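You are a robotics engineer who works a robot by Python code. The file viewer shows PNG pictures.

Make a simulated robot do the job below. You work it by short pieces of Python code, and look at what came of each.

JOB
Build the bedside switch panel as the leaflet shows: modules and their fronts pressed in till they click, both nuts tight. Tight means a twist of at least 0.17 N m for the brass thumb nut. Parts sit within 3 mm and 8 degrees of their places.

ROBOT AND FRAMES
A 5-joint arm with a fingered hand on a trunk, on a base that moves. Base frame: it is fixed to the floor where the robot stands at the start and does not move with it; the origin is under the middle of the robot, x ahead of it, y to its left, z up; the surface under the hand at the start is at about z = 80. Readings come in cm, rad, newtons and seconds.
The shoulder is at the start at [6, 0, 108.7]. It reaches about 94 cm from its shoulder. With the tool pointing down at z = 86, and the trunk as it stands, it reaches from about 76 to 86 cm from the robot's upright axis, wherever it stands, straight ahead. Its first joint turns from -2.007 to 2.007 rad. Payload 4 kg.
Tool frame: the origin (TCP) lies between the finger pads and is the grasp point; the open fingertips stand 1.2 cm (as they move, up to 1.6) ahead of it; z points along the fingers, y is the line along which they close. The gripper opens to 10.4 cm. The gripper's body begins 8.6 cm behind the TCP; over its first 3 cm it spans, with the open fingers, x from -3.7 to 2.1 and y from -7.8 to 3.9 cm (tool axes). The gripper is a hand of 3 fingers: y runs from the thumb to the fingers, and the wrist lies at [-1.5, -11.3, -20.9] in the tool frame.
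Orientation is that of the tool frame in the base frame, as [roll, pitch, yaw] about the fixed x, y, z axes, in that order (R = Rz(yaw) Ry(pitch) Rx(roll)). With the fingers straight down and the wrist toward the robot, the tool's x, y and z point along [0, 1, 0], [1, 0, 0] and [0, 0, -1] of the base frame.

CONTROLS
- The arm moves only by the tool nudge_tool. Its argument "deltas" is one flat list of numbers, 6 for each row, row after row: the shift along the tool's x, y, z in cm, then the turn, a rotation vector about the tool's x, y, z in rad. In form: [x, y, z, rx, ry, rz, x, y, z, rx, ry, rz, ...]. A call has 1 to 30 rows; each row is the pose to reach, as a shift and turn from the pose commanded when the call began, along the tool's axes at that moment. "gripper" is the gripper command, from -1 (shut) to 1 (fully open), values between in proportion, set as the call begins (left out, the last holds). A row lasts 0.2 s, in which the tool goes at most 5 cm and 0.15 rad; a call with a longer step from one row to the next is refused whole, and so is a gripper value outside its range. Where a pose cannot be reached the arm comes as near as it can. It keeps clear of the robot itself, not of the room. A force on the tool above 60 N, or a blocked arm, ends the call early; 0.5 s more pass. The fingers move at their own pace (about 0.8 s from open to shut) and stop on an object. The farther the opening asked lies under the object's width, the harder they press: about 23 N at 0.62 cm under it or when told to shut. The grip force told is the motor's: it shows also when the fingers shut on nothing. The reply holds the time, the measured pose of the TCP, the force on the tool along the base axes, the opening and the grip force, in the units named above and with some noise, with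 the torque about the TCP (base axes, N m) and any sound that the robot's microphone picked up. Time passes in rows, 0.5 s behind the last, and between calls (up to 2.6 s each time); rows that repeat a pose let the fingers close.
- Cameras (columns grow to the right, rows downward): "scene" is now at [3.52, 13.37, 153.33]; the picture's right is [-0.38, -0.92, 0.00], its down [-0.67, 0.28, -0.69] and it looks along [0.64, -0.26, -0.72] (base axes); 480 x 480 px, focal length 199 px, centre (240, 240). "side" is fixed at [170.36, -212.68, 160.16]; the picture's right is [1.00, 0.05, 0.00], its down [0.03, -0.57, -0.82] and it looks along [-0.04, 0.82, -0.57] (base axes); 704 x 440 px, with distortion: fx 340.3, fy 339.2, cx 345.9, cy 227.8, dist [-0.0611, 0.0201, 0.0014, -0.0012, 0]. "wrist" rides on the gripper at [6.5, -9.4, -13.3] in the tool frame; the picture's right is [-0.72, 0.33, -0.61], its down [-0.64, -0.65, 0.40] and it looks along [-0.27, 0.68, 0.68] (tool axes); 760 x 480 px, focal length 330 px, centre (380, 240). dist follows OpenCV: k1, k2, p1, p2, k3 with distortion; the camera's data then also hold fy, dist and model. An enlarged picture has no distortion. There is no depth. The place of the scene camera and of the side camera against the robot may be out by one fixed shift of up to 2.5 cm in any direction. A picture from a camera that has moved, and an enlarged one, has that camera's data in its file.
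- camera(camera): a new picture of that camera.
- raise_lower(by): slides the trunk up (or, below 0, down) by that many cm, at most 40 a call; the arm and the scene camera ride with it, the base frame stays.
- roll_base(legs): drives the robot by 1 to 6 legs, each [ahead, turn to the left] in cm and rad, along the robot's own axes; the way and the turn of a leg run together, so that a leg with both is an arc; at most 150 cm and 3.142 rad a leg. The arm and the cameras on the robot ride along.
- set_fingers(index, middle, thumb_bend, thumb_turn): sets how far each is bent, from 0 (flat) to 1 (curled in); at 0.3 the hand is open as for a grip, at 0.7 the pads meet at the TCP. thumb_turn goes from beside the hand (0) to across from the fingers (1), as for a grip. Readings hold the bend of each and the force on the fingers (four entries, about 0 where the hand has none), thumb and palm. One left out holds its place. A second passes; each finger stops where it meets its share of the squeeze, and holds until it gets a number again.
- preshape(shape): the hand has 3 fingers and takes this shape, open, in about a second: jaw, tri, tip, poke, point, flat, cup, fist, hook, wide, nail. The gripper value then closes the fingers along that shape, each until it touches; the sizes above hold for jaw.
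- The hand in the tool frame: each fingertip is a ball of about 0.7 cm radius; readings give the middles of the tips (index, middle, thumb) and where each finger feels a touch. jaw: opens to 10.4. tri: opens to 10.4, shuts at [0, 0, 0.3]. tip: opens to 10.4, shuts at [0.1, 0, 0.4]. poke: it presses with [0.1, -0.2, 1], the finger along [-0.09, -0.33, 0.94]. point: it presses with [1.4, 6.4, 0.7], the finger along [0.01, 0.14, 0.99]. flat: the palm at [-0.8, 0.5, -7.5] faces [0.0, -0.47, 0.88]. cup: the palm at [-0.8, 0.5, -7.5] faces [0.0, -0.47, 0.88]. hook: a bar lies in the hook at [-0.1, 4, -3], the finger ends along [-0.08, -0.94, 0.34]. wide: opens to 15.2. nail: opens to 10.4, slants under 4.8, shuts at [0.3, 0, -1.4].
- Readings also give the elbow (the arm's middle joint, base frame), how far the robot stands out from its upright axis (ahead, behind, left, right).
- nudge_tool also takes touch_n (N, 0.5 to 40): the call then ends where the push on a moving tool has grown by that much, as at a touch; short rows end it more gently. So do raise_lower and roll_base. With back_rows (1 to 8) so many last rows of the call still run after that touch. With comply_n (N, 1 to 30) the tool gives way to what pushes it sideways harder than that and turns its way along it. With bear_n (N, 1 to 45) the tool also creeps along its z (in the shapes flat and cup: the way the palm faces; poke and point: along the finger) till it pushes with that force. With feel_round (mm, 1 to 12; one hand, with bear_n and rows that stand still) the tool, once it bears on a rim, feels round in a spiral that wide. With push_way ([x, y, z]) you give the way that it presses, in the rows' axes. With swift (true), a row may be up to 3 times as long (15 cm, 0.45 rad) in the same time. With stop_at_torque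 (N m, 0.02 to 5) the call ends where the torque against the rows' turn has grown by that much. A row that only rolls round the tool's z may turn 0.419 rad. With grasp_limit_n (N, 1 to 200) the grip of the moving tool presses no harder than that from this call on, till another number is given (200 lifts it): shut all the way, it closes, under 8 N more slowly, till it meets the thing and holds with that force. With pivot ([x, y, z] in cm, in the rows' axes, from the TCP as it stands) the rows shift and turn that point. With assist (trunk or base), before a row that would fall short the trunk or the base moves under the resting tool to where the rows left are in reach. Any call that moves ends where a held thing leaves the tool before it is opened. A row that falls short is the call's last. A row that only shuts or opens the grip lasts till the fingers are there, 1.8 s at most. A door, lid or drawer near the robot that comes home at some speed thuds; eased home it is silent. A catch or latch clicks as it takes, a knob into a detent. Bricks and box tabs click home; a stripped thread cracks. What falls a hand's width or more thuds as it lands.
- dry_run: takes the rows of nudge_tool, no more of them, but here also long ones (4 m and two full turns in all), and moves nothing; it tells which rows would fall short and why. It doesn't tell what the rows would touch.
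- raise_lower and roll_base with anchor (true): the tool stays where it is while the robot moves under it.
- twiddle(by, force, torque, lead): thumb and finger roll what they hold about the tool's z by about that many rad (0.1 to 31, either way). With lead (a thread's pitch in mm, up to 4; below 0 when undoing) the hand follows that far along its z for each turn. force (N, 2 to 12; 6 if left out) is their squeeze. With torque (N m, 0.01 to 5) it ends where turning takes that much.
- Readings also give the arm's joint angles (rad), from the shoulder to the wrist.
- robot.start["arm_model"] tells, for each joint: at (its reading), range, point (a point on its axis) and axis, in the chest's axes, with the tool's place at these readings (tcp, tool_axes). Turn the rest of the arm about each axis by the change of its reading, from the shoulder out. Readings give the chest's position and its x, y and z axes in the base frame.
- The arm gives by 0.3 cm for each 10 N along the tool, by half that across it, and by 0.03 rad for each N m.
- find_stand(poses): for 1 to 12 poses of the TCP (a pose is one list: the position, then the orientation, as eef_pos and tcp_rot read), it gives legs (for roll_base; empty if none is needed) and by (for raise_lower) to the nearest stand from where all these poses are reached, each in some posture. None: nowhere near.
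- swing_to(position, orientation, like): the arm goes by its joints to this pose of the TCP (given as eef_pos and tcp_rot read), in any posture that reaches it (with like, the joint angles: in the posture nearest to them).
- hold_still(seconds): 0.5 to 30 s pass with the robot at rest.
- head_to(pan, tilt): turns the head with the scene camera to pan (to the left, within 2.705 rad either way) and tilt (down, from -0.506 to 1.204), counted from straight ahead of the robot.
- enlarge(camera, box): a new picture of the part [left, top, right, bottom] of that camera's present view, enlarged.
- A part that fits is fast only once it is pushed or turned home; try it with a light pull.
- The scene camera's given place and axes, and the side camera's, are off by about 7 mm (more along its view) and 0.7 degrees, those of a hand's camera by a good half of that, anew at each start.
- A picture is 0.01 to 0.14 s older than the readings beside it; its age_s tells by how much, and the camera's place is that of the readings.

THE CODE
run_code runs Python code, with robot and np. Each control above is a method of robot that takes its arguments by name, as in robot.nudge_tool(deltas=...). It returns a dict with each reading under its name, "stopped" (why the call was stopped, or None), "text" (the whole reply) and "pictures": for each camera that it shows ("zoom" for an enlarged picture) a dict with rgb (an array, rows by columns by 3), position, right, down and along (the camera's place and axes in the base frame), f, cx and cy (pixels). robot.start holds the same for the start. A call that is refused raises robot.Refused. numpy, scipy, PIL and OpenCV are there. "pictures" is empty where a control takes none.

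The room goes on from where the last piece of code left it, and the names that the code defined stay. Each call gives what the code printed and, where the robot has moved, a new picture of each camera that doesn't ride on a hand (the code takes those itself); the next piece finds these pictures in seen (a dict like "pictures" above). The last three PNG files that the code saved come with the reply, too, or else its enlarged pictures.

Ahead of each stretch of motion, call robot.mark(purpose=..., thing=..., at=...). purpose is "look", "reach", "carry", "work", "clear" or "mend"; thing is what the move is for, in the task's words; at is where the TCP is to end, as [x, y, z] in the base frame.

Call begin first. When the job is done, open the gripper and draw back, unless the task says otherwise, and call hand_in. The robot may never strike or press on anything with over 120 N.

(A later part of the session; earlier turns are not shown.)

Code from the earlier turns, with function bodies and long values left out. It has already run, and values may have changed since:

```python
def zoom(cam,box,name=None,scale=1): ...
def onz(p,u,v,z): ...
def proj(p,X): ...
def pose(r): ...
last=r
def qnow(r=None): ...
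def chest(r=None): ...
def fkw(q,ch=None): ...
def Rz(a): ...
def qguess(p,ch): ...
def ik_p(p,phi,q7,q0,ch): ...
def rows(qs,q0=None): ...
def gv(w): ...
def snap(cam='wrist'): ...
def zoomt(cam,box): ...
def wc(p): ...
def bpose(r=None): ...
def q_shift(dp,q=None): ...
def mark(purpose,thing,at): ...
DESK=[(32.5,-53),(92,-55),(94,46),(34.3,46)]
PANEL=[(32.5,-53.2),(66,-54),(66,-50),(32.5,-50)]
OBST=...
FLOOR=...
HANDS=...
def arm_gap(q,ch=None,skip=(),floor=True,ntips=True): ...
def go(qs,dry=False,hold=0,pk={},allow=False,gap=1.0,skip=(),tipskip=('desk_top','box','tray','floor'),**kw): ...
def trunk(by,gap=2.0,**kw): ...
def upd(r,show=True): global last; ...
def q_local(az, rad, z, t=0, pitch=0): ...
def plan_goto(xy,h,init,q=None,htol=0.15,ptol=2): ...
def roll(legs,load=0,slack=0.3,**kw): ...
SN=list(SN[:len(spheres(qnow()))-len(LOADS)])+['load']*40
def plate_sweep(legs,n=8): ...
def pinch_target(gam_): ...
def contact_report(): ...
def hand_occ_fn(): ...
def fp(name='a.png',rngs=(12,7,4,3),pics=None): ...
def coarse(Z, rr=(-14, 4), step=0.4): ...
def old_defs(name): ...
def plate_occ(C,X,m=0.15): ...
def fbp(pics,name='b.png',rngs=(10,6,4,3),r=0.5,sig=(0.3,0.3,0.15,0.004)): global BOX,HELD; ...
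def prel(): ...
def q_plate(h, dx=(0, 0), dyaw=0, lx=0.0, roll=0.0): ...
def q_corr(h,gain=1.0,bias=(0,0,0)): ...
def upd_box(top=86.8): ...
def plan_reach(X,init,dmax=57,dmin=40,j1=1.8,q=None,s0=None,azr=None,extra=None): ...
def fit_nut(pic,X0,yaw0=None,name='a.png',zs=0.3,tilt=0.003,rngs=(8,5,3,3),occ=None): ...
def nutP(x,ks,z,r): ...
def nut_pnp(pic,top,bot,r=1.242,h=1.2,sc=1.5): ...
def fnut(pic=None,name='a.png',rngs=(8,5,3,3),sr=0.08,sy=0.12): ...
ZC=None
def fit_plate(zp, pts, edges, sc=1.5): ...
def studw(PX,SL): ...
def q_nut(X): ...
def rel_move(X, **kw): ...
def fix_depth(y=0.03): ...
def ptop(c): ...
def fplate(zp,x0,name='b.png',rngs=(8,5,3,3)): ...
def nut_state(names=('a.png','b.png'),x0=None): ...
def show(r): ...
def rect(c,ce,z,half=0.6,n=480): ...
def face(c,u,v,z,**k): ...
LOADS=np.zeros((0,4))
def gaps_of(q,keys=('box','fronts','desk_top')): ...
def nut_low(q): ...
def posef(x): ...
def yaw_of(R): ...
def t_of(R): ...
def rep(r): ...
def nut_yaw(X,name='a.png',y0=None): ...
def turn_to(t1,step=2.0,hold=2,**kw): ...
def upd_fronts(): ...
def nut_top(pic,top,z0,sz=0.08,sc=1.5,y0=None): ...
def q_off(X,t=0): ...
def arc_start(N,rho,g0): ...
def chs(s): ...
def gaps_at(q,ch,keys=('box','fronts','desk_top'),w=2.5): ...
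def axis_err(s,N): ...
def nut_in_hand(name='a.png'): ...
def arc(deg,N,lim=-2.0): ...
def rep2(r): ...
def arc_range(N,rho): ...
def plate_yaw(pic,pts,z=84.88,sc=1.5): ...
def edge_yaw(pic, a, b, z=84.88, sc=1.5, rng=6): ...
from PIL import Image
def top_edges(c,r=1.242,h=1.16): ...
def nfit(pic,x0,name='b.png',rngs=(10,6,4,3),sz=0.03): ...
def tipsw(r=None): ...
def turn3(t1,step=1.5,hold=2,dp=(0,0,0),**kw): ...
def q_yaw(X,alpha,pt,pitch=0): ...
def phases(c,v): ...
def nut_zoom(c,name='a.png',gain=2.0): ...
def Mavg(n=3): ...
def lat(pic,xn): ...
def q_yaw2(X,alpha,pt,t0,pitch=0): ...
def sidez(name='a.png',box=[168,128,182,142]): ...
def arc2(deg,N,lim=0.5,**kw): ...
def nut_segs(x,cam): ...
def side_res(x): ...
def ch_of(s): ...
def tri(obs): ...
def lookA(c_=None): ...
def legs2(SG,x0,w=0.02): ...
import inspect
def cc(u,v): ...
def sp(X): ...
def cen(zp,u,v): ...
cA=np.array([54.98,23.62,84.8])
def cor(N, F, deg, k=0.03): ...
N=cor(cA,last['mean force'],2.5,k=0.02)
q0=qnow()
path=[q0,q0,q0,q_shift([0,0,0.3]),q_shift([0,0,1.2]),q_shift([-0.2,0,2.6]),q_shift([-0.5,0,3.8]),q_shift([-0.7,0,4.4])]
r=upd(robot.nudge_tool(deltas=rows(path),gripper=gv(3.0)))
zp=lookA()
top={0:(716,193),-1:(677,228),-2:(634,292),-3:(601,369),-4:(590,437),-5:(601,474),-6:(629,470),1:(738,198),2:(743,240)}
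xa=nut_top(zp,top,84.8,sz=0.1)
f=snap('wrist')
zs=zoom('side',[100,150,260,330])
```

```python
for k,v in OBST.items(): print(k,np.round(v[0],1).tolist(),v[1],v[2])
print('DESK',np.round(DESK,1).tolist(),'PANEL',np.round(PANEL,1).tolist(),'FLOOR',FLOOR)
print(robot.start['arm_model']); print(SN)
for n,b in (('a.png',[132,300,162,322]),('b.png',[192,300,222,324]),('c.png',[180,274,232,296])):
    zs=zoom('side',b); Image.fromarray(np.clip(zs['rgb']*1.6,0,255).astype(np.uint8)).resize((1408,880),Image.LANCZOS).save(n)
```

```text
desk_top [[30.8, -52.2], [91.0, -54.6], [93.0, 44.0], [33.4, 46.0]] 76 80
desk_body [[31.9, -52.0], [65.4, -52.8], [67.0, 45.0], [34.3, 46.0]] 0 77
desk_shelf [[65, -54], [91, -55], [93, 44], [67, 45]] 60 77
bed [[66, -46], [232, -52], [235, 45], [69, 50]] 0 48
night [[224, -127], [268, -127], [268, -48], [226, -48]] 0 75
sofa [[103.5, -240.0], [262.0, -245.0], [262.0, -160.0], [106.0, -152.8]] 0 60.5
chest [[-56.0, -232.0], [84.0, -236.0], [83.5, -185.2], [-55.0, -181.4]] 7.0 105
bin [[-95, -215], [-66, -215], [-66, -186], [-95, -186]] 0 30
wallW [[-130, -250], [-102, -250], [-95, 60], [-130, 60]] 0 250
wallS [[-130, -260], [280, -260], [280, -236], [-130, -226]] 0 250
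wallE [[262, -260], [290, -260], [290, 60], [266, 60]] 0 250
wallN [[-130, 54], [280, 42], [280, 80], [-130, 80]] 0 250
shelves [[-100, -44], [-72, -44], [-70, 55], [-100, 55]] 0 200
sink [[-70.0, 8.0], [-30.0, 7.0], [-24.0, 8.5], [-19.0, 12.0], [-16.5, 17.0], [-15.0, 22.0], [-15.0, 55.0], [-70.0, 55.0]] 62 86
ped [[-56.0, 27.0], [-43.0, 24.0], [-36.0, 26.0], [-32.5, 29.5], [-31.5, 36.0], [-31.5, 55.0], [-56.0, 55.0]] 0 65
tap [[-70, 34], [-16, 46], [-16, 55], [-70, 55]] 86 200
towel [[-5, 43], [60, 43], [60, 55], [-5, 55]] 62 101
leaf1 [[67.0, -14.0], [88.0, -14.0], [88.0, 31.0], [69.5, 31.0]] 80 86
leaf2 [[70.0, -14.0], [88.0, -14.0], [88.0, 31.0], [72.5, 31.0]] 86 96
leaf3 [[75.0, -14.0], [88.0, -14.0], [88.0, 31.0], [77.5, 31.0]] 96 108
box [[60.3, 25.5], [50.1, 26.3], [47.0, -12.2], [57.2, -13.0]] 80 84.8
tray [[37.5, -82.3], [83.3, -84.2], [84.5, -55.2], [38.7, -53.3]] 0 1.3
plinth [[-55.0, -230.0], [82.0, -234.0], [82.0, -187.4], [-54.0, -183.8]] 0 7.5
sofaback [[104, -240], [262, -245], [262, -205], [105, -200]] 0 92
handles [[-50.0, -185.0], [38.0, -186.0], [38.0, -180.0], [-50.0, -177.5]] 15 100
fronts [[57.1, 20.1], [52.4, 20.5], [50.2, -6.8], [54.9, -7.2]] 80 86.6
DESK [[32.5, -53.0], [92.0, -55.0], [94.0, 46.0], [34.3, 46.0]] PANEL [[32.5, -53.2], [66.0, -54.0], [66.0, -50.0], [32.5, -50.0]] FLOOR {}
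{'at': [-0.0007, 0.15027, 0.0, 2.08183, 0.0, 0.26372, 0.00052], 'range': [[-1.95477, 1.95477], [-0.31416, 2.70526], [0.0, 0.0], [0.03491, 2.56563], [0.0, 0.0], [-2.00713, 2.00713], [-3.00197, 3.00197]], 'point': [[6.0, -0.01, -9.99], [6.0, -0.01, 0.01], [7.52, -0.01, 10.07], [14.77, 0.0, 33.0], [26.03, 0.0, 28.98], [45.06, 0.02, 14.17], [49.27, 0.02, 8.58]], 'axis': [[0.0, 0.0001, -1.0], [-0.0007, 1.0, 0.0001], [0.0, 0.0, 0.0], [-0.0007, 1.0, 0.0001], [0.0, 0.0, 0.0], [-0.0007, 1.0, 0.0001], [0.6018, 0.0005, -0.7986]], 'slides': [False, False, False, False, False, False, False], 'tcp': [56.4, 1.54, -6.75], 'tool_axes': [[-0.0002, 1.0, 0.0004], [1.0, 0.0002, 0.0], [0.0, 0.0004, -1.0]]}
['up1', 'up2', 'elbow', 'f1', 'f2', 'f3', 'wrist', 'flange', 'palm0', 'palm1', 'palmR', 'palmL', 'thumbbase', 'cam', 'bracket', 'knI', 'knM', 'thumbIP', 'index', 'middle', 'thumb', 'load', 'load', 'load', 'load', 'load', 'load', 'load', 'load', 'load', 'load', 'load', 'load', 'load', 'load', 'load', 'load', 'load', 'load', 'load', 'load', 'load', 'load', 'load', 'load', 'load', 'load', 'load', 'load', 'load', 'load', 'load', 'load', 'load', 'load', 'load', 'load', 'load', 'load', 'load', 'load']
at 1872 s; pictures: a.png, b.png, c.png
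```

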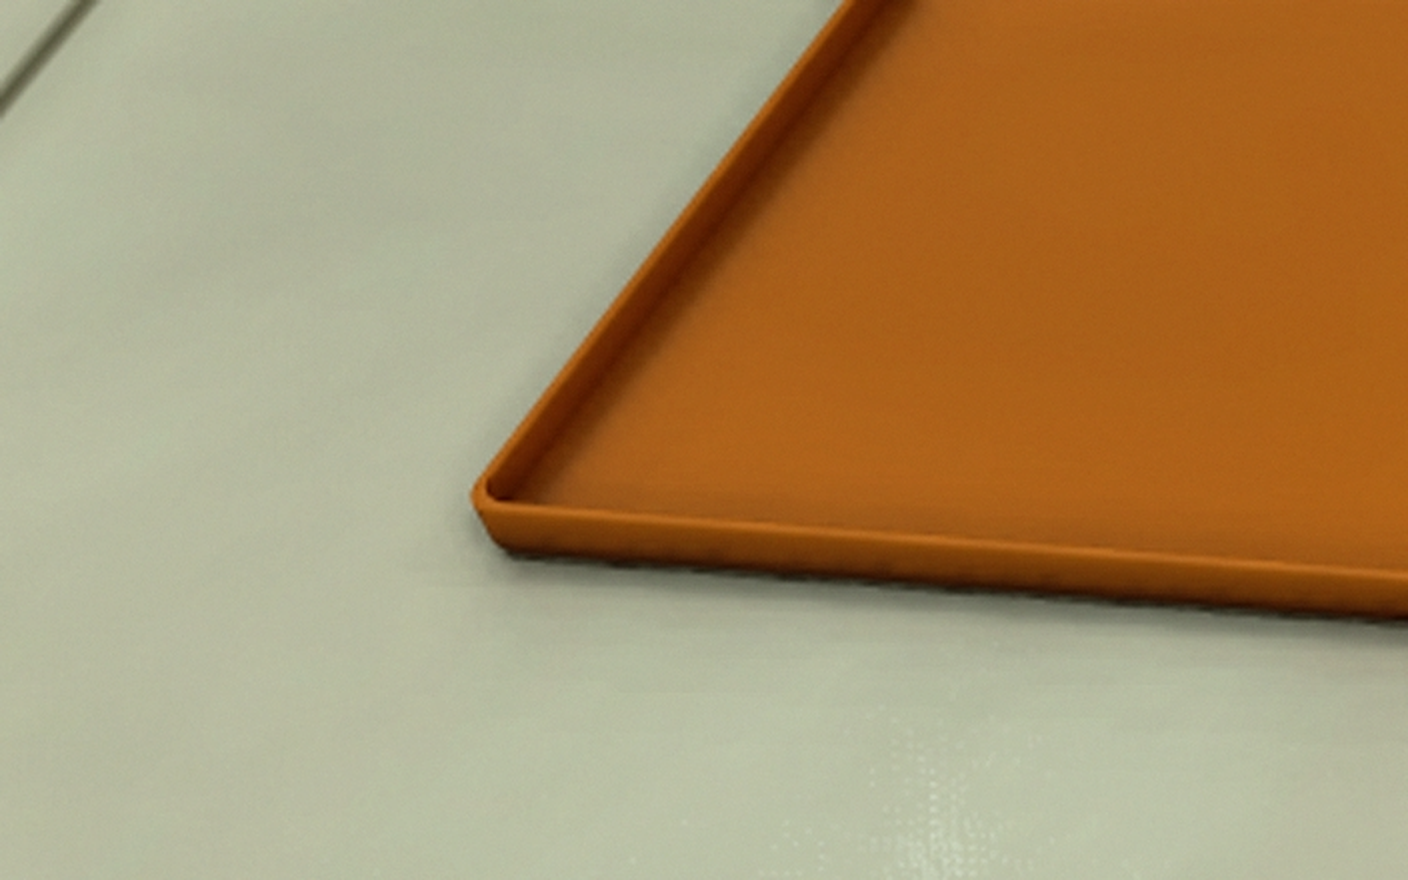

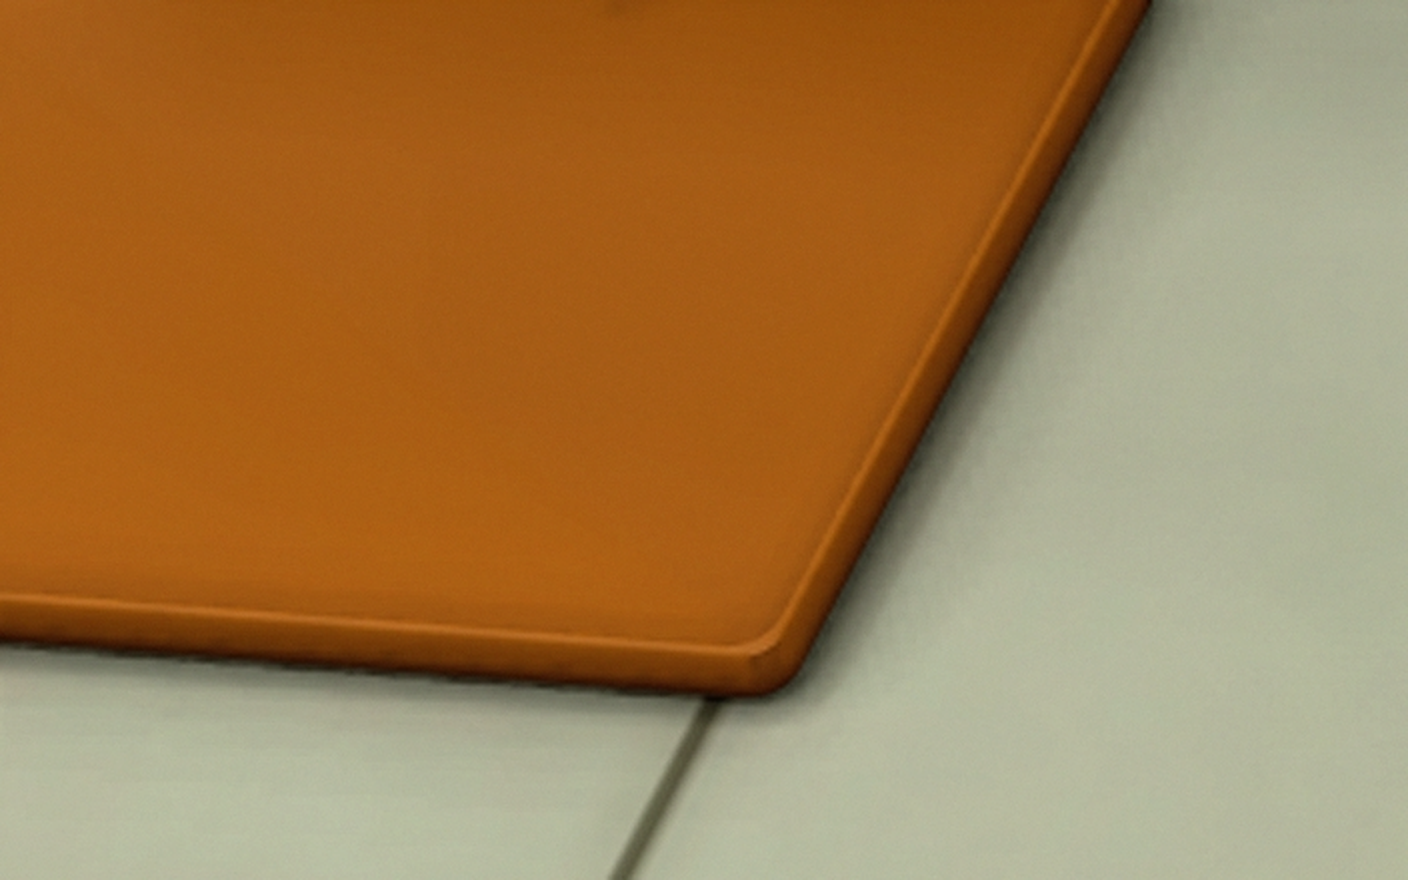

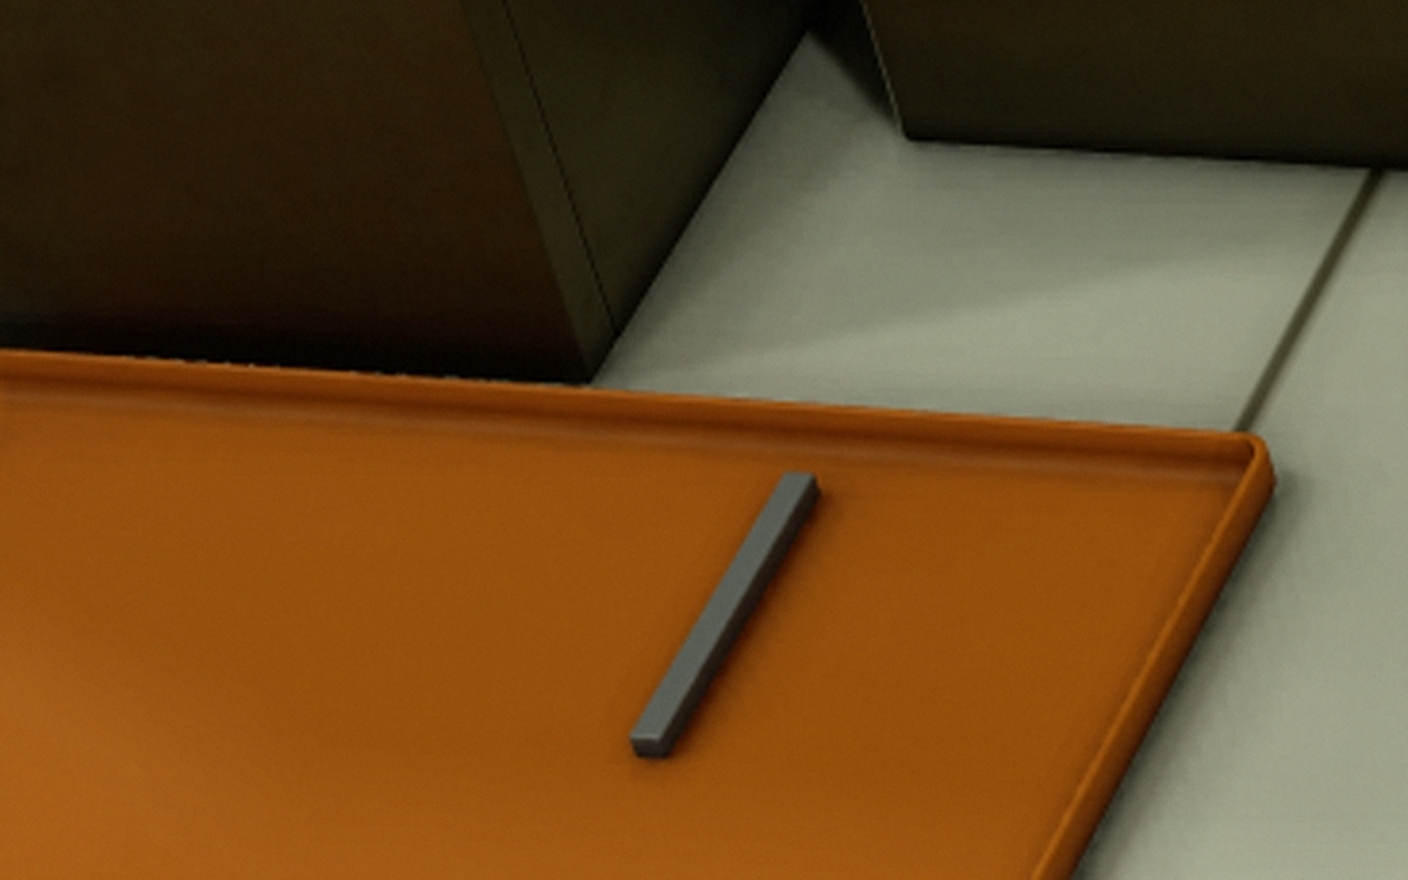

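```python
zb=zoom('side',[192,300,222,324]); za=zoom('side',[132,300,162,322]); zc_=zoom('side',[180,274,232,296])
g=np.asarray(zb['rgb'],float)
for u in (100,200):
    col=g[:,u-8:u+8].mean(1); v0=int((595+0.075*u*2)/2); print(u,[(v,col[v].round().astype(int).tolist()) for v in range(v0-6,v0+30,2)])
P0=onz(zb,200,334,0); print(P0,'px per cm z',proj(zb,np.array([P0+[0,0,1]]))-proj(zb,np.array([P0])),'y',proj(zb,np.array([P0+[0,1,0]]))-proj(zb,np.array([P0])))
print('SE',onz(zb,785/2,690/2,0),'SW',onz(za,503/2,548/2,0),'NE',onz(zc_,1275/2,485/2,0),'panel foot',onz(zc_,590/2,383/2,0),'north rim top',onz(zc_,590/2,386/2,1.5))
print(HANDS); print(LOADS[:3],len(LOADS),ZC)
```

```text
100 [(299, [100, 55, 12]), (301, [98, 53, 11]), (303, [98, 53, 10]), (305, [110, 63, 20]), (307, [111, 64, 21]), (309, [95, 52, 10]), (311, [83, 43, 5]), (313, [78, 40, 5]), (315, [74, 37, 5]), (317, [71, 35, 5]), (319, [68, 34, 5]), (321, [61, 30, 4]), (323, [56, 27, 5]), (325, [46, 21, 4]), (327, [33, 14, 2]), (329, [30, 19, 10]), (331, [30, 27, 18]), (333, [53, 53, 43])]
200 [(306, [100, 55, 12]), (308, [98, 53, 12]), (310, [96, 51, 10]), (312, [107, 60, 15]), (314, [115, 68, 23]), (316, [100, 56, 14]), (318, [86, 45, 6]), (320, [79, 40, 5]), (322, [76, 39, 6]), (324, [72, 36, 5]), (326, [67, 33, 5]), (328, [62, 30, 4]), (330, [58, 28, 5]), (332, [50, 22, 4]), (334, [39, 17, 3]), (336, [27, 14, 4]), (338, [32, 27, 18]), (340, [46, 45, 35])]
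[ 74.631 -83.845   0.   ] px per cm z [[ -6.285 -16.452]] y [[ 10.175 -19.581]]
SE [ 82.622 -84.003   0.   ] SW [ 38.028 -82.289   0.   ] NE [ 83.663 -55.628   0.   ] panel foot [ 65.101 -52.941   0.   ] north rim top [ 66.13  -54.542   1.5  ]
[[ -1.5  -5.3 -12.9   4.2]
 [ -1.2  -3.  -10.8   2.9]
 [ -1.6  -0.5  -9.    2.1]
 [  0.2  -0.5  -9.    2.1]
 [  0.   -5.4  -7.    1.9]
 [  6.5  -9.4 -13.3   2.8]
 [  4.   -9.  -15.5   2. ]
 [  1.3   3.6  -4.6   1.2]
 [ -1.8   3.6  -4.6   1.2]
 [  0.   -4.   -3.5   1.2]]
[] 0 None
at 1872 s; pictures: 2676_zoom.png, 2677_zoom.png, 2678_zoom.png
```

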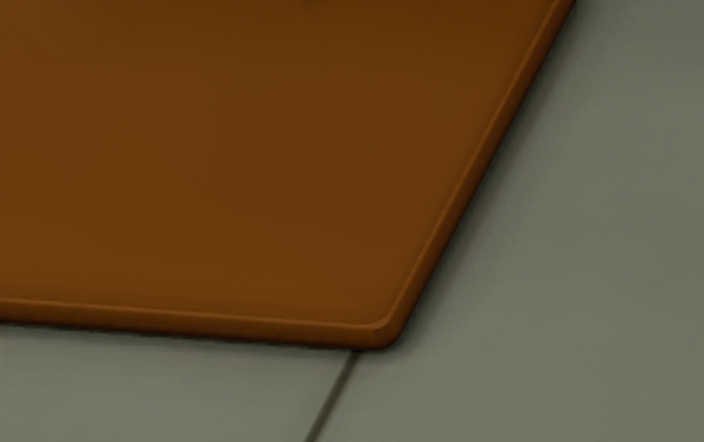

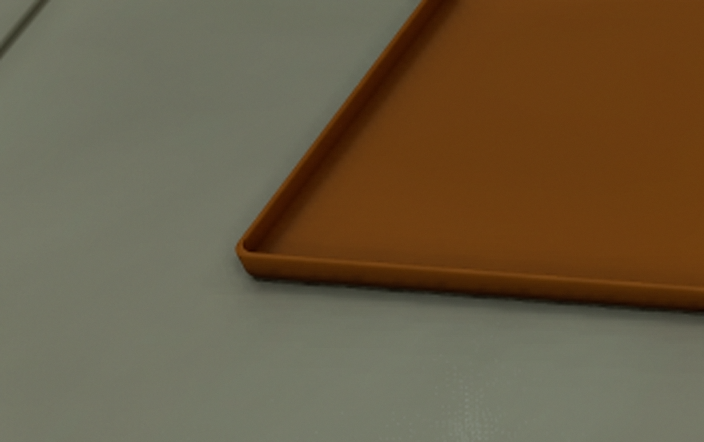

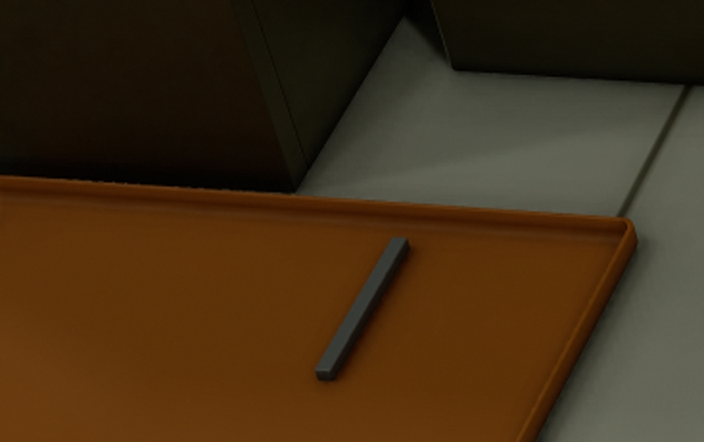

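```python
PHI0=0.15027+2.08183+0.26372
def q_th(P,th,ch=None,q0=None):
    # TCP at P, hand pitched up by th from straight down
    ch=ch or chest(); g=qguess(P,ch) if q0 is None else q0
    q,e=ik_p(np.array(P,float),PHI0-th,0.0,g,ch); assert e<0.05,('unreachable',e); return q
for by,zc0 in((-126.5,67.2),(-130,62),(-132,57),(-134,52)):
    ch=(np.array([58.3,by,zc0]),Rz(np.radians(87.7))); out=[]
    for th in(0,20,40,60,75,82,87):
        a=np.radians(th); P=[61,-61.5,0.15+28.8*np.sin(a)+1.4*np.cos(a)]
        try: q=q_th(P,a,ch); out.append((th,q[1:4].round(2).tolist(),arm_gap(q,ch,skip=('tray',),floor=False)[:2]))
        except Exception as e: out.append((th,str(e)))
    print(by,zc0); [print('   ',o) for o in out]
for by,zc0 in((-100,100),(-100,107),(-98,97),(-102,97)):
    ch=(np.array([55,by,zc0]),Rz(np.radians(87.7))); out=[]
    for th,y in((85,-40),(65,-29),(45,-20),(20,-20),(0,-20)):
        a=np.radians(th); P=[57,y,80+28.8*np.sin(a)+1.4*np.cos(a)]
        try: q=q_th(P,a,ch); out.append((th,q[1:4].round(2).tolist(),arm_gap(q,ch,skip=('desk_top','desk_body','desk_shelf'),floor=False)))
        except Exception as e: out.append((th,str(e)))
    print(by,zc0); [print('   ',o) for o in out]
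```

```text
-126.5 67.2
    (0, [1.85, 0.93, -0.28], (3.9, 'desk_body'))
    (20, [1.62, 1.42, -0.89], (5.7, 'desk_body'))
    (40, [1.55, 1.61, -1.37], (6.0, 'desk_body'))
    (60, [1.61, 1.59, -1.76], (6.5, 'desk_body'))
    (75, [1.72, 1.44, -1.98], (7.0, 'desk_body'))
    (82, [1.8, 1.32, -2.05], (6.9, 'own base'))
    (87, [1.86, 1.21, -2.1], (6.9, 'own base'))
-130 62
    (0, [1.72, 0.99, -0.21], (4.0, 'desk_body'))
    (20, [1.49, 1.46, -0.8], (5.7, 'desk_body'))
    (40, [1.42, 1.65, -1.27], (6.0, 'desk_body'))
    (60, [1.47, 1.65, -1.67], (6.5, 'desk_body'))
    (75, [1.58, 1.51, -1.91], (7.0, 'desk_body'))
    (82, [1.65, 1.41, -1.99], (7.2, 'desk_body'))
    (87, [1.71, 1.31, -2.04], (7.4, 'desk_body'))
-132 57
    (0, [1.6, 1.08, -0.18], (4.0, 'desk_body'))
    (20, [1.36, 1.52, -0.73], (5.7, 'desk_body'))
    (40, [1.28, 1.71, -1.2], (6.0, 'desk_body'))
    (60, [1.33, 1.72, -1.6], (6.5, 'desk_body'))
    (75, [1.44, 1.6, -1.85], (7.0, 'desk_body'))
    (82, [1.51, 1.5, -1.95], (7.2, 'desk_body'))
    (87, [1.57, 1.42, -2.01], (7.4, 'desk_body'))
-134 52
    (0, [1.48, 1.13, -0.12], (4.0, 'desk_body'))
    (20, [1.25, 1.55, -0.65], (5.7, 'desk_body'))
    (40, [1.16, 1.75, -1.11], (6.0, 'desk_body'))
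    (60, [1.2, 1.77, -1.52], (6.5, 'desk_body'))
    (75, [1.31, 1.66, -1.79], (7.0, 'desk_body'))
    (82, [1.38, 1.57, -1.89], (7.2, 'desk_body'))
    (87, [1.44, 1.49, -1.96], (7.4, 'desk_body'))
-100 100
    (85, [0.35, 2.4, -1.73], (30.1, 'leaf2', 'thumb'))
    (65, [0.37, 2.08, -1.09], (21.4, 'leaf2', 'thumb'))
    (45, [0.55, 1.68, -0.52], (14.3, 'leaf2', 'index'))
    (20, [0.7, 1.46, -0.02], (7.4, 'box', 'index'))
    (0, [0.96, 1.12, 0.41], (2.5, 'box', 'knI'))
-100 107
    (85, [0.58, 2.37, -1.93], (30.1, 'leaf2', 'thumb'))
    (65, [0.54, 2.09, -1.27], (21.4, 'leaf2', 'thumb'))
    (45, [0.67, 1.71, -0.67], (14.3, 'leaf2', 'index'))
    (20, [0.81, 1.48, -0.15], (7.4, 'box', 'index'))
    (0, [1.07, 1.12, 0.31], (2.5, 'box', 'knI'))
-98 97
    (85, [0.22, 2.46, -1.66], (30.1, 'leaf2', 'thumb'))
    (65, [0.26, 2.13, -1.04], (21.4, 'leaf2', 'thumb'))
    (45, [0.45, 1.74, -0.49], (14.3, 'leaf2', 'index'))
    (20, [0.6, 1.54, 0.01], (7.4, 'box', 'index'))
    (0, [0.85, 1.24, 0.41], (2.5, 'box', 'knI'))
-102 97
    (85, [0.3, 2.33, -1.61], (30.1, 'leaf2', 'thumb'))
    (65, [0.36, 1.99, -0.99], (21.4, 'leaf2', 'thumb'))
    (45, [0.56, 1.57, -0.42], (14.3, 'leaf2', 'index'))
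    (20, [0.72, 1.34, 0.09], (7.4, 'box', 'index'))
    (0, [0.99, 0.97, 0.53], (2.5, 'box', 'knI'))
at 1872 s; pictures: none, as the robot has not moved
```

```python
s0=bpose(); SG=np.array([58.1,-132,np.radians(87.7)])
qc=q_local(np.radians(-10),44,100.0,t=0); print(qc,fkw(qc)[0],arm_gap(qc))
qa=q_shift([-6,-3,7]); qb=q_local(np.radians(-55),48,100.0,t=np.radians(-25))
go([qa,qb,qc],dry=True,pk=dict(blend=8))
for init in ([[-70,-0.3],[-60,1.0],[-20,-1.2]],[[-90,-0.2],[-55,0.9],[0,-1.2]],[[-135,0.1],[0,-0.7]],[[-60,-0.3],[-80,0.6],[0,-0.8]]):
    L=plan_goto(SG[:2],SG[2],init,q=qc,htol=0.003,ptol=0.3)
```

```text
[ 0.211 -0.018  2.288  0.226 -0.   ] [-31.626  27.653 100.361] (9.5, 'tap', 'knM')
26 (3.7, 'fronts', 'thumb') every row is in reach
legs [[-39.17, -0.6574], [-94.33, 1.5893], [-14.94, -1.5134]] viol -0.000 end [  57.8 -132.1] 88
legs [[-39.17, -0.6574], [-94.33, 1.5893], [-14.94, -1.5134]] viol -0.000 end [  57.8 -132.1] 88
legs [[-135.0, 0.1], [-0.0, -0.6814]] viol -2.514 end [  62.9 -130.4] 88
legs [[-39.17, -0.6574], [-94.33, 1.5893], [-14.94, -1.5134]] viol -0.000 end [  57.8 -132.1] 88
at 1872 s; pictures: scene, side
```

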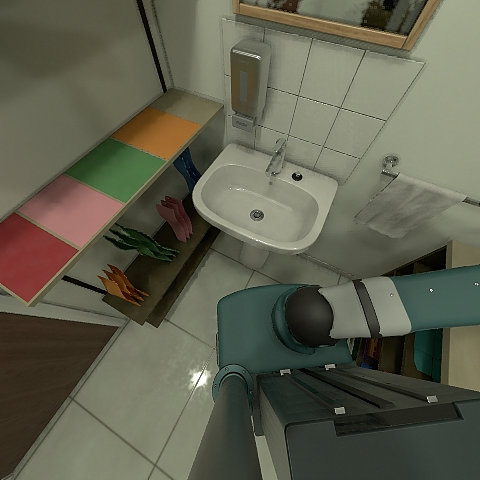

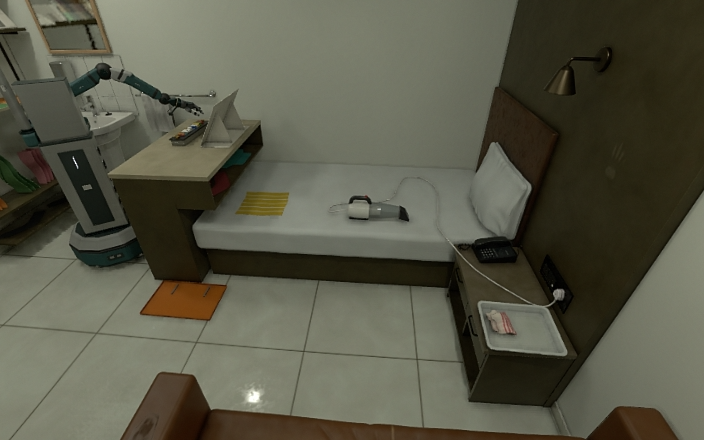

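```python
qc=q_local(np.radians(-35),44,100.0,t=0)
mark('clear','brass thumb nut',fkw(qc)[0])
qb=q_local(np.radians(-65),56,99.0,t=np.radians(-28))
r=go([q_shift([-5,-2,5]),qb,qc],pk=dict(blend=8))
p,R=pose(r); assert p[2]>99; print(arm_gap(qnow()))
L=plan_goto(SG[:2],SG[2],[[-39.17,-0.6574],[-94.33,1.5893],[-14.94,-1.5134]],htol=0.003,ptol=0.3)
mark('mend','tray',[61,-61,1.6])
r=roll(L)
```

```text
t1876 p[-12.87, 30.36, 100.24] F[-0.4, 0.1, -0.6] w3.11 g0
(10.3, 'towel', 'knM')
legs [[-39.52, -0.6538], [-93.82, 1.5874], [-15.08, -1.515]] viol -0.000 end [  57.8 -132.1] 88
t1887 p[84.57, -91.56, 100.25] F[-0.4, -0.3, -0.6] w3.11 g0 cut short: leg 2
base [  57.29 -132.35] 87.3 planned [  57.84 -132.14] 87.9 read [57.14, -132.32, 1.524]
at 1887 s; pictures: scene, side
```

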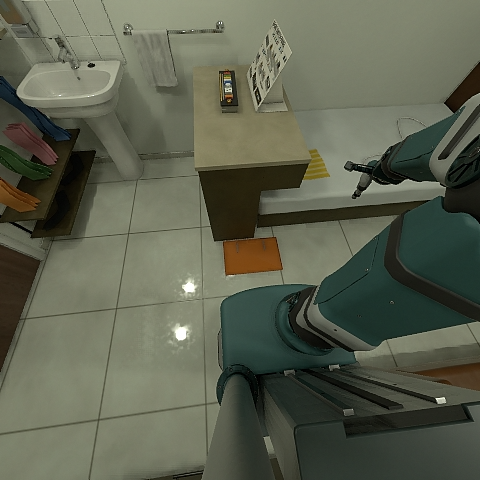

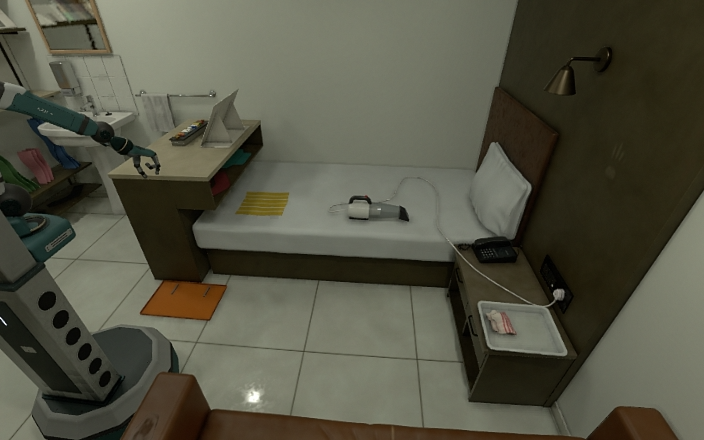

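```python
print(r['text'][:900])
zt=zoomt('scene',[205,220,295,290]); Image.fromarray(np.clip(zt['rgb']*1.5,0,255).astype(np.uint8)).resize((960,960),Image.LANCZOS).save('a.png')
zd=zoomt('scene',[190,55,320,185]); Image.fromarray(np.clip(zd['rgb']*1.5,0,255).astype(np.uint8)).resize((960,960),Image.LANCZOS).save('b.png')
```

```text
clock: 1886.8
eef_pos: [84.57, -91.56, 100.25]
tcp_rot: [3.139, -0.002, 2.447]
contact_force: [-0.4, -0.3, -0.6]
moment: [-0.02, 0.0, -0.03]
width: 3.11
grasp_force: 0.0
shape: tip
bend: [0.58, 0.93, 0.58, 1.0]
finger forces: [0.1, 0.1, 0.0, 0.0, 0.0, 0.1]
fingertips: [[0.04, 2.16, 0.49], [-0.84, -0.34, -4.66], [0.14, -2.29, 0.32]]
joint angles: [0.646, -0.017, 0.0, 2.29, 0.0, 0.222, 0.0]
elbow: [59.81, -123.91, 141.12]
trunk travel left (down, up): [-58.5, 40.5]
robot x, y, heading: [57.14, -132.32, 1.524]
stands out: [46.5, 28.6, 32.6, 32.6]
chest position: [57.4, -132.37, 107.14]
chest axes: [[0.0478, 0.9989, -0.0002], [-0.9989, 0.0478, 0.0], [0.0, 0.0002, 1.0]]
head pan, tilt: [-0.098, 1.101]
stops so far: 2
cut short: leg 2
at 1887 s; pictures: a.png, b.png
```

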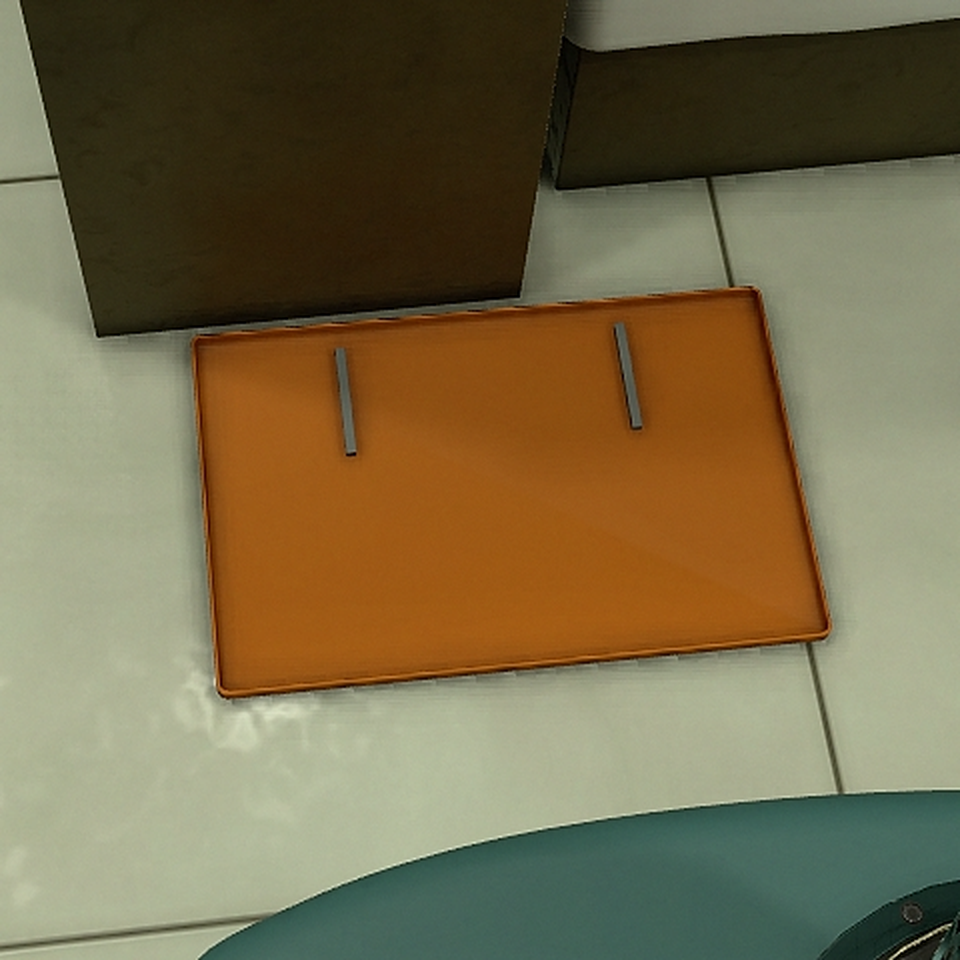

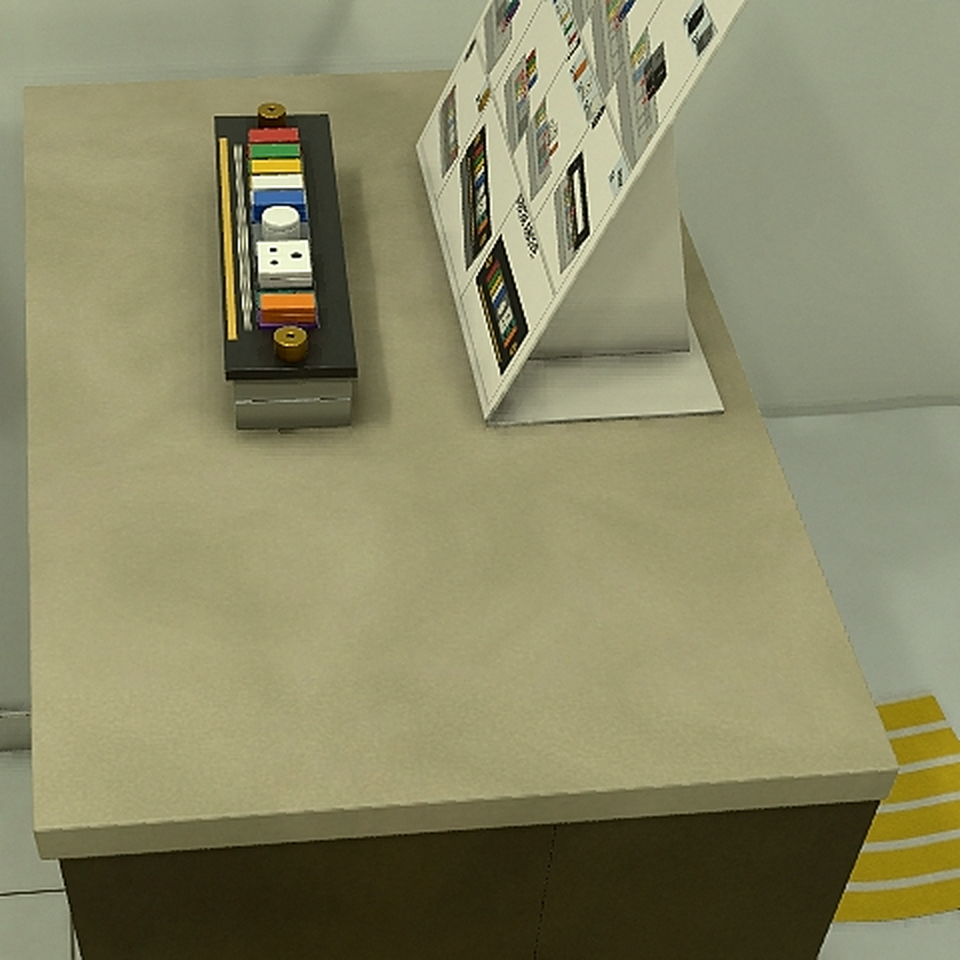

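```python
import types
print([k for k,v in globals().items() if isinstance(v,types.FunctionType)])
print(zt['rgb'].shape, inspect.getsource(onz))
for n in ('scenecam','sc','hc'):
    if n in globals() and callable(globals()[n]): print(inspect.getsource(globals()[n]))
k=zt['rgb'].shape[1]/960
for n,(u,v) in dict(NW=(191,337),NE=(760,286),SE=(833,635),SW=(217,694)).items(): print(n,onz(zt,u*k,v*k,1.4).round(2))
print('panel foot',onz(zt,97*k,337*k,0).round(2),onz(zt,521*k,297*k,0).round(2))
for n,(u,v) in dict(SW=(35,830),SE=(897,768),boxSW=(235,430),boxSE=(352,425),leaf=(487,425)).items(): print(n,onz(zd,u*k,v*k,80).round(2))
```

```text
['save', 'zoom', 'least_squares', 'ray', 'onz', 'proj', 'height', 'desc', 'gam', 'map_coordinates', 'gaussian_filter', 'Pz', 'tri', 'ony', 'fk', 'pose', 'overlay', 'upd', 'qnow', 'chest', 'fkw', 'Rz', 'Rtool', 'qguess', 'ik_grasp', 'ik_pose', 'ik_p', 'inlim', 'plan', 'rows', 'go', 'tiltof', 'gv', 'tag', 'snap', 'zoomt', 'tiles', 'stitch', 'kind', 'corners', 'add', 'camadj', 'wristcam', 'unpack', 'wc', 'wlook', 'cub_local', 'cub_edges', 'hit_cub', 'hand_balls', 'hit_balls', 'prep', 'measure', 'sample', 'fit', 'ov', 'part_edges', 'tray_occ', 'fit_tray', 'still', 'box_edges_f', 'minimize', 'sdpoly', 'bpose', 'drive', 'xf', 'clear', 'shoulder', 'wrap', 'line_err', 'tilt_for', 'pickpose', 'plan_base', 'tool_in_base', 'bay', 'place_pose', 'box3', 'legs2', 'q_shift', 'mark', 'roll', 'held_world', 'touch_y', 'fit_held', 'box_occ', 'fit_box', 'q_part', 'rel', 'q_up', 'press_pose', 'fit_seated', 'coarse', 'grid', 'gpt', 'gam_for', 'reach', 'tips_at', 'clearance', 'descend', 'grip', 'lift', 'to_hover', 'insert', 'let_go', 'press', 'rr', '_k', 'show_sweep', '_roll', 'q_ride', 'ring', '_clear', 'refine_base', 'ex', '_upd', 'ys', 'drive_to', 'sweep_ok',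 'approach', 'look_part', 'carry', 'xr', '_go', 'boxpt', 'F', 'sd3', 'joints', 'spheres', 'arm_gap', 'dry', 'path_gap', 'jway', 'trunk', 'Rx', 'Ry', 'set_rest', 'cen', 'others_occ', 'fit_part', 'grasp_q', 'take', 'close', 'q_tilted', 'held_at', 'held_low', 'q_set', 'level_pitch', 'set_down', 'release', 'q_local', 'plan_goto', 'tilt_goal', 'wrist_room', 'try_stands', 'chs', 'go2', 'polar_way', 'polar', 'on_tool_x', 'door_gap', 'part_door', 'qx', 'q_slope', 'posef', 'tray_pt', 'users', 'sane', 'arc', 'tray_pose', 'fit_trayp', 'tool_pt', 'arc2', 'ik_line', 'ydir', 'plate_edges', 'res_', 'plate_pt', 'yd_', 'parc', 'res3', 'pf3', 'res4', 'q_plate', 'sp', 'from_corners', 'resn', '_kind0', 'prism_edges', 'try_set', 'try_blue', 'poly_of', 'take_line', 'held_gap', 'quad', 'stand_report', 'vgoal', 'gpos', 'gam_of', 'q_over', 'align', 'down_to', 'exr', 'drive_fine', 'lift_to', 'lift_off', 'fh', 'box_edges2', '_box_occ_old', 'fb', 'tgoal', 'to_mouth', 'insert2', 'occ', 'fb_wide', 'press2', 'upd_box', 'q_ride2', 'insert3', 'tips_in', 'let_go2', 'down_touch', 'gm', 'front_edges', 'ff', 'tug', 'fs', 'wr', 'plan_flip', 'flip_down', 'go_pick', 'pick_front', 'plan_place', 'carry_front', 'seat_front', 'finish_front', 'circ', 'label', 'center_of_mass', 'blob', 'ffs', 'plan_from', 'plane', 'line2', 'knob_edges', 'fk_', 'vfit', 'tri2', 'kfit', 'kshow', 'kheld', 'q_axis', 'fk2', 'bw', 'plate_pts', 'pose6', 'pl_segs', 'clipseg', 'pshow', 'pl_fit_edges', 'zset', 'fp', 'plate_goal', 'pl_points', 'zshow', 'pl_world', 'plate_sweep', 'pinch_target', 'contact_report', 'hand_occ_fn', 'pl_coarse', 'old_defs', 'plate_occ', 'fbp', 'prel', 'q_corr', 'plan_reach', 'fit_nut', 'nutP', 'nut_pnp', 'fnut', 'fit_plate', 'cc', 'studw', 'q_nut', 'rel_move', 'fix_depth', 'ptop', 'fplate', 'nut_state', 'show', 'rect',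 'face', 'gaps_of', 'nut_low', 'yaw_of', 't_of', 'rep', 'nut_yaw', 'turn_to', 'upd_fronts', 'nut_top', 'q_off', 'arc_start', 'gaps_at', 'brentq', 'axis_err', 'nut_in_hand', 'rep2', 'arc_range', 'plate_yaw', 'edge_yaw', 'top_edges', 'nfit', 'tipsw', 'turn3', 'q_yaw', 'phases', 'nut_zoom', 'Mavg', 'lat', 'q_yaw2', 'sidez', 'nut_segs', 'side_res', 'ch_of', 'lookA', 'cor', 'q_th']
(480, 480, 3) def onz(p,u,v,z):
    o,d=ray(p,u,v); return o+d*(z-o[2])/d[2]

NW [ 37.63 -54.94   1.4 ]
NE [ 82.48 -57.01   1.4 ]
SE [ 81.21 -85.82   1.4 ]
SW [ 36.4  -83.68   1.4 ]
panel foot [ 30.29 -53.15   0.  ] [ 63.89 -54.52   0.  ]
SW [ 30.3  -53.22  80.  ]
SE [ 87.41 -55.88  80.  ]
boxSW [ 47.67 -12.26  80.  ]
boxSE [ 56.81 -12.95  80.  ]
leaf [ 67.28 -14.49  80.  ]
at 1887 s; pictures: none, as the robot has not moved
```

```python
mark('reach','tray',[60.6,-62,1.6])
r=trunk(-25); r=trunk(-25)
r=upd(robot.preshape(shape='jaw'))
qh=q_th([60.4,-64.5,11],0); print(qh,arm_gap(qh))
qm=q_th([64,-70,24],0)
r=go([qm,qh],gripper=gv(2.4),grasp_limit_n=12,pk=dict(blend=8)); rep2(r)
f=snap('wrist'); Image.fromarray(np.clip(f['rgb']*1.5,0,255).astype(np.uint8)).resize((1520,960),Image.LANCZOS).save('a.png')
```

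```text
t1890 p[84.55, -91.41, 75.37] F[0.8, 0.1, 0.5] w3.11 g0
t1894 p[84.65, -91.44, 50.29] F[0.4, 0.2, 0.4] w3.11 g0
t1894 p[84.59, -91.55, 50.23] F[0.3, 0.5, -0.3] w9.37 g0
[ 0.022  1.282  1.469 -0.256  0.   ] (5.6, 'desk_body', 'index')
t1899 p[60.39, -64.49, 11.04] F[-0.1, 0.1, -0.1] w2.34 g0
   F [-0.1, 0.1, -0.1] mean None M [0.05, -0.02, 0.01] ff [0.1, 0.0, 0.0, 0.0, 0.0, 0.0] [[0.56, 1.97, 0.41], [-1.12, 1.9, 0.4], [0.06, -2.0, 0.33]] None
at 1899 s; pictures: scene, side, a.png
```

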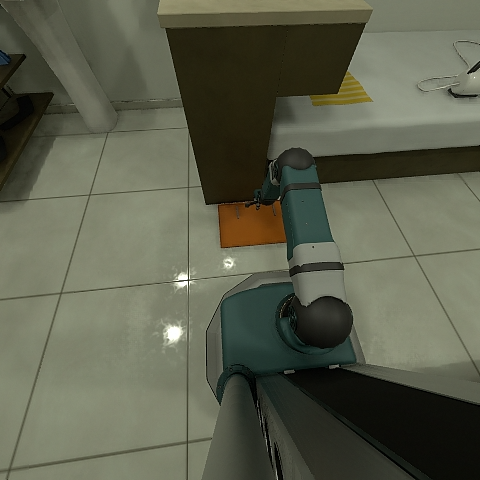

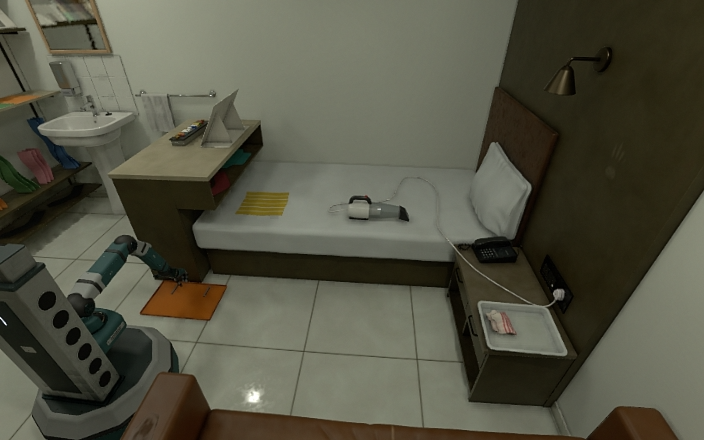

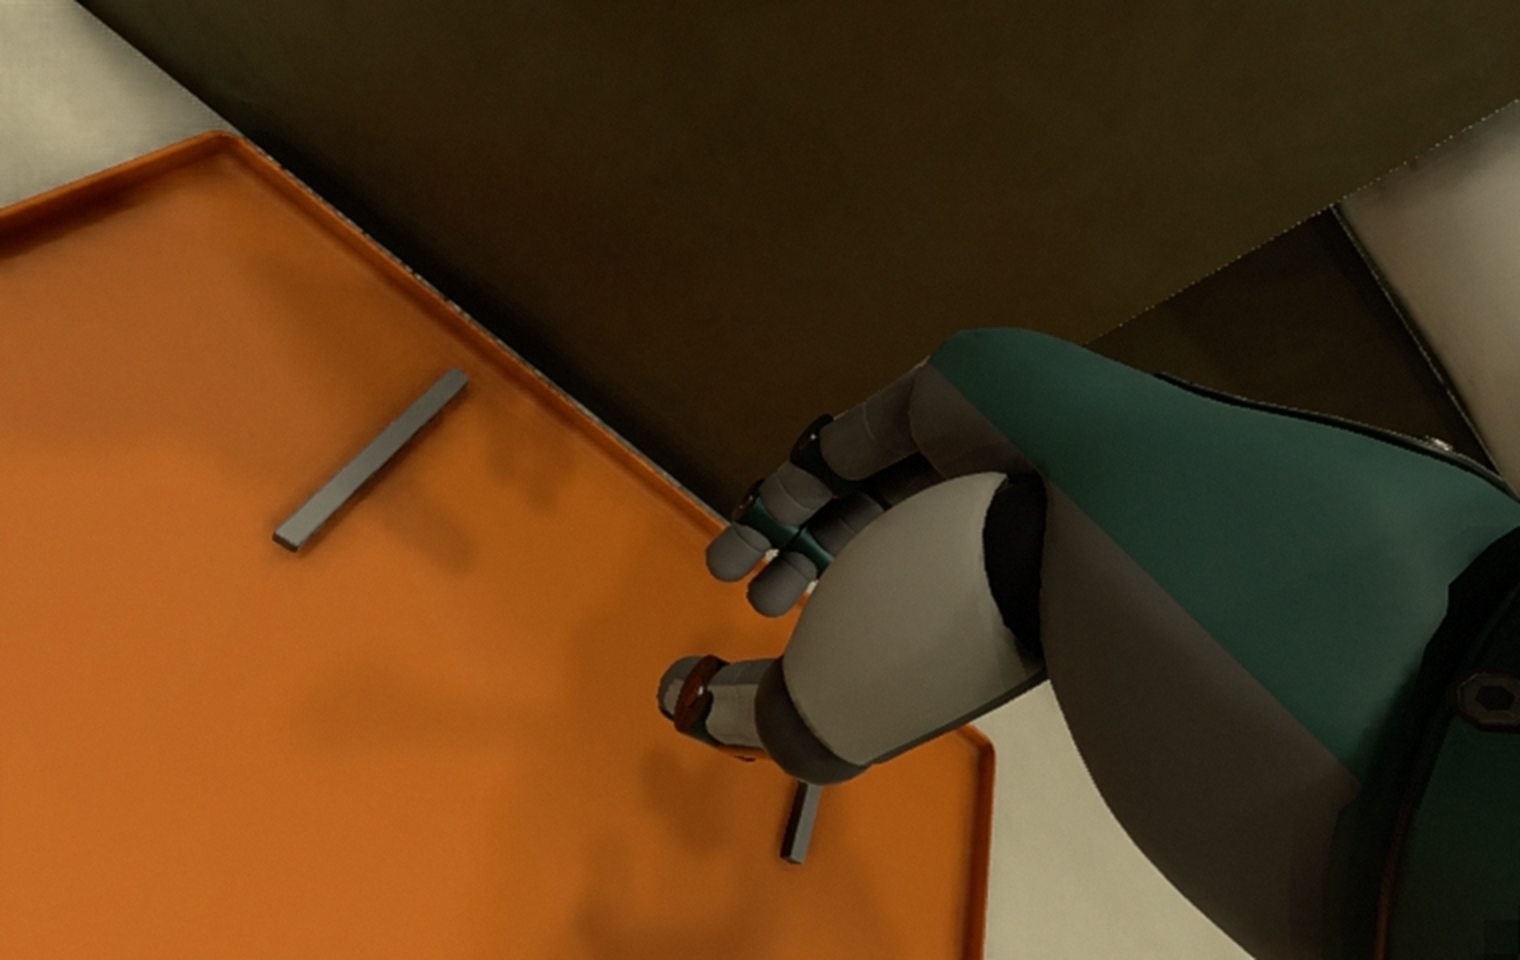

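```python
c=wc(f)
for z in (1.3,1.5):
    NW=onz(c,222/2,126/2,z); NE=onz(c,995/2,742/2,z); print(z,NW.round(2),NE.round(2),np.linalg.norm(NE-NW).round(2),((NW+NE)/2).round(2),np.degrees(np.arctan2(*(NE-NW)[1::-1])).round(2))
print('panel',onz(c,80/2,2/2,0.1).round(2),onz(c,220/2,114/2,0.1).round(2),onz(c,640/2,447/2,0.1).round(2))
print('rails',onz(c,460/2,372/2,1.0).round(2),onz(c,283/2,538/2,1.0).round(2),onz(c,793/2,860/2,1.0).round(2))
z1=zoomt('wrist',[60,40,190,122]); Image.fromarray(np.clip(z1['rgb']*1.8,0,255).astype(np.uint8)).resize((1520,960),Image.LANCZOS).save('a.png')
z2=zoomt('wrist',[430,345,560,427]); Image.fromarray(np.clip(z2['rgb']*1.8,0,255).astype(np.uint8)).resize((1520,960),Image.LANCZOS).save('b.png')
```

```text
1.3 [ 38.82 -53.64   1.3 ] [ 84.15 -54.78   1.3 ] 45.34 [ 61.48 -54.21   1.3 ] -1.44
1.5 [ 38.95 -53.81   1.5 ] [ 83.88 -54.94   1.5 ] 44.95 [ 61.42 -54.37   1.5 ] -1.44
panel [ 32.45 -52.11   0.1 ] [ 37.65 -52.23   0.1 ] [ 58.24 -52.56   0.1 ]
rails [ 50.33 -55.96   1.  ] [ 50.07 -64.96   1.  ] [ 72.15 -65.67   1.  ]
at 1899 s; pictures: a.png, b.png
```

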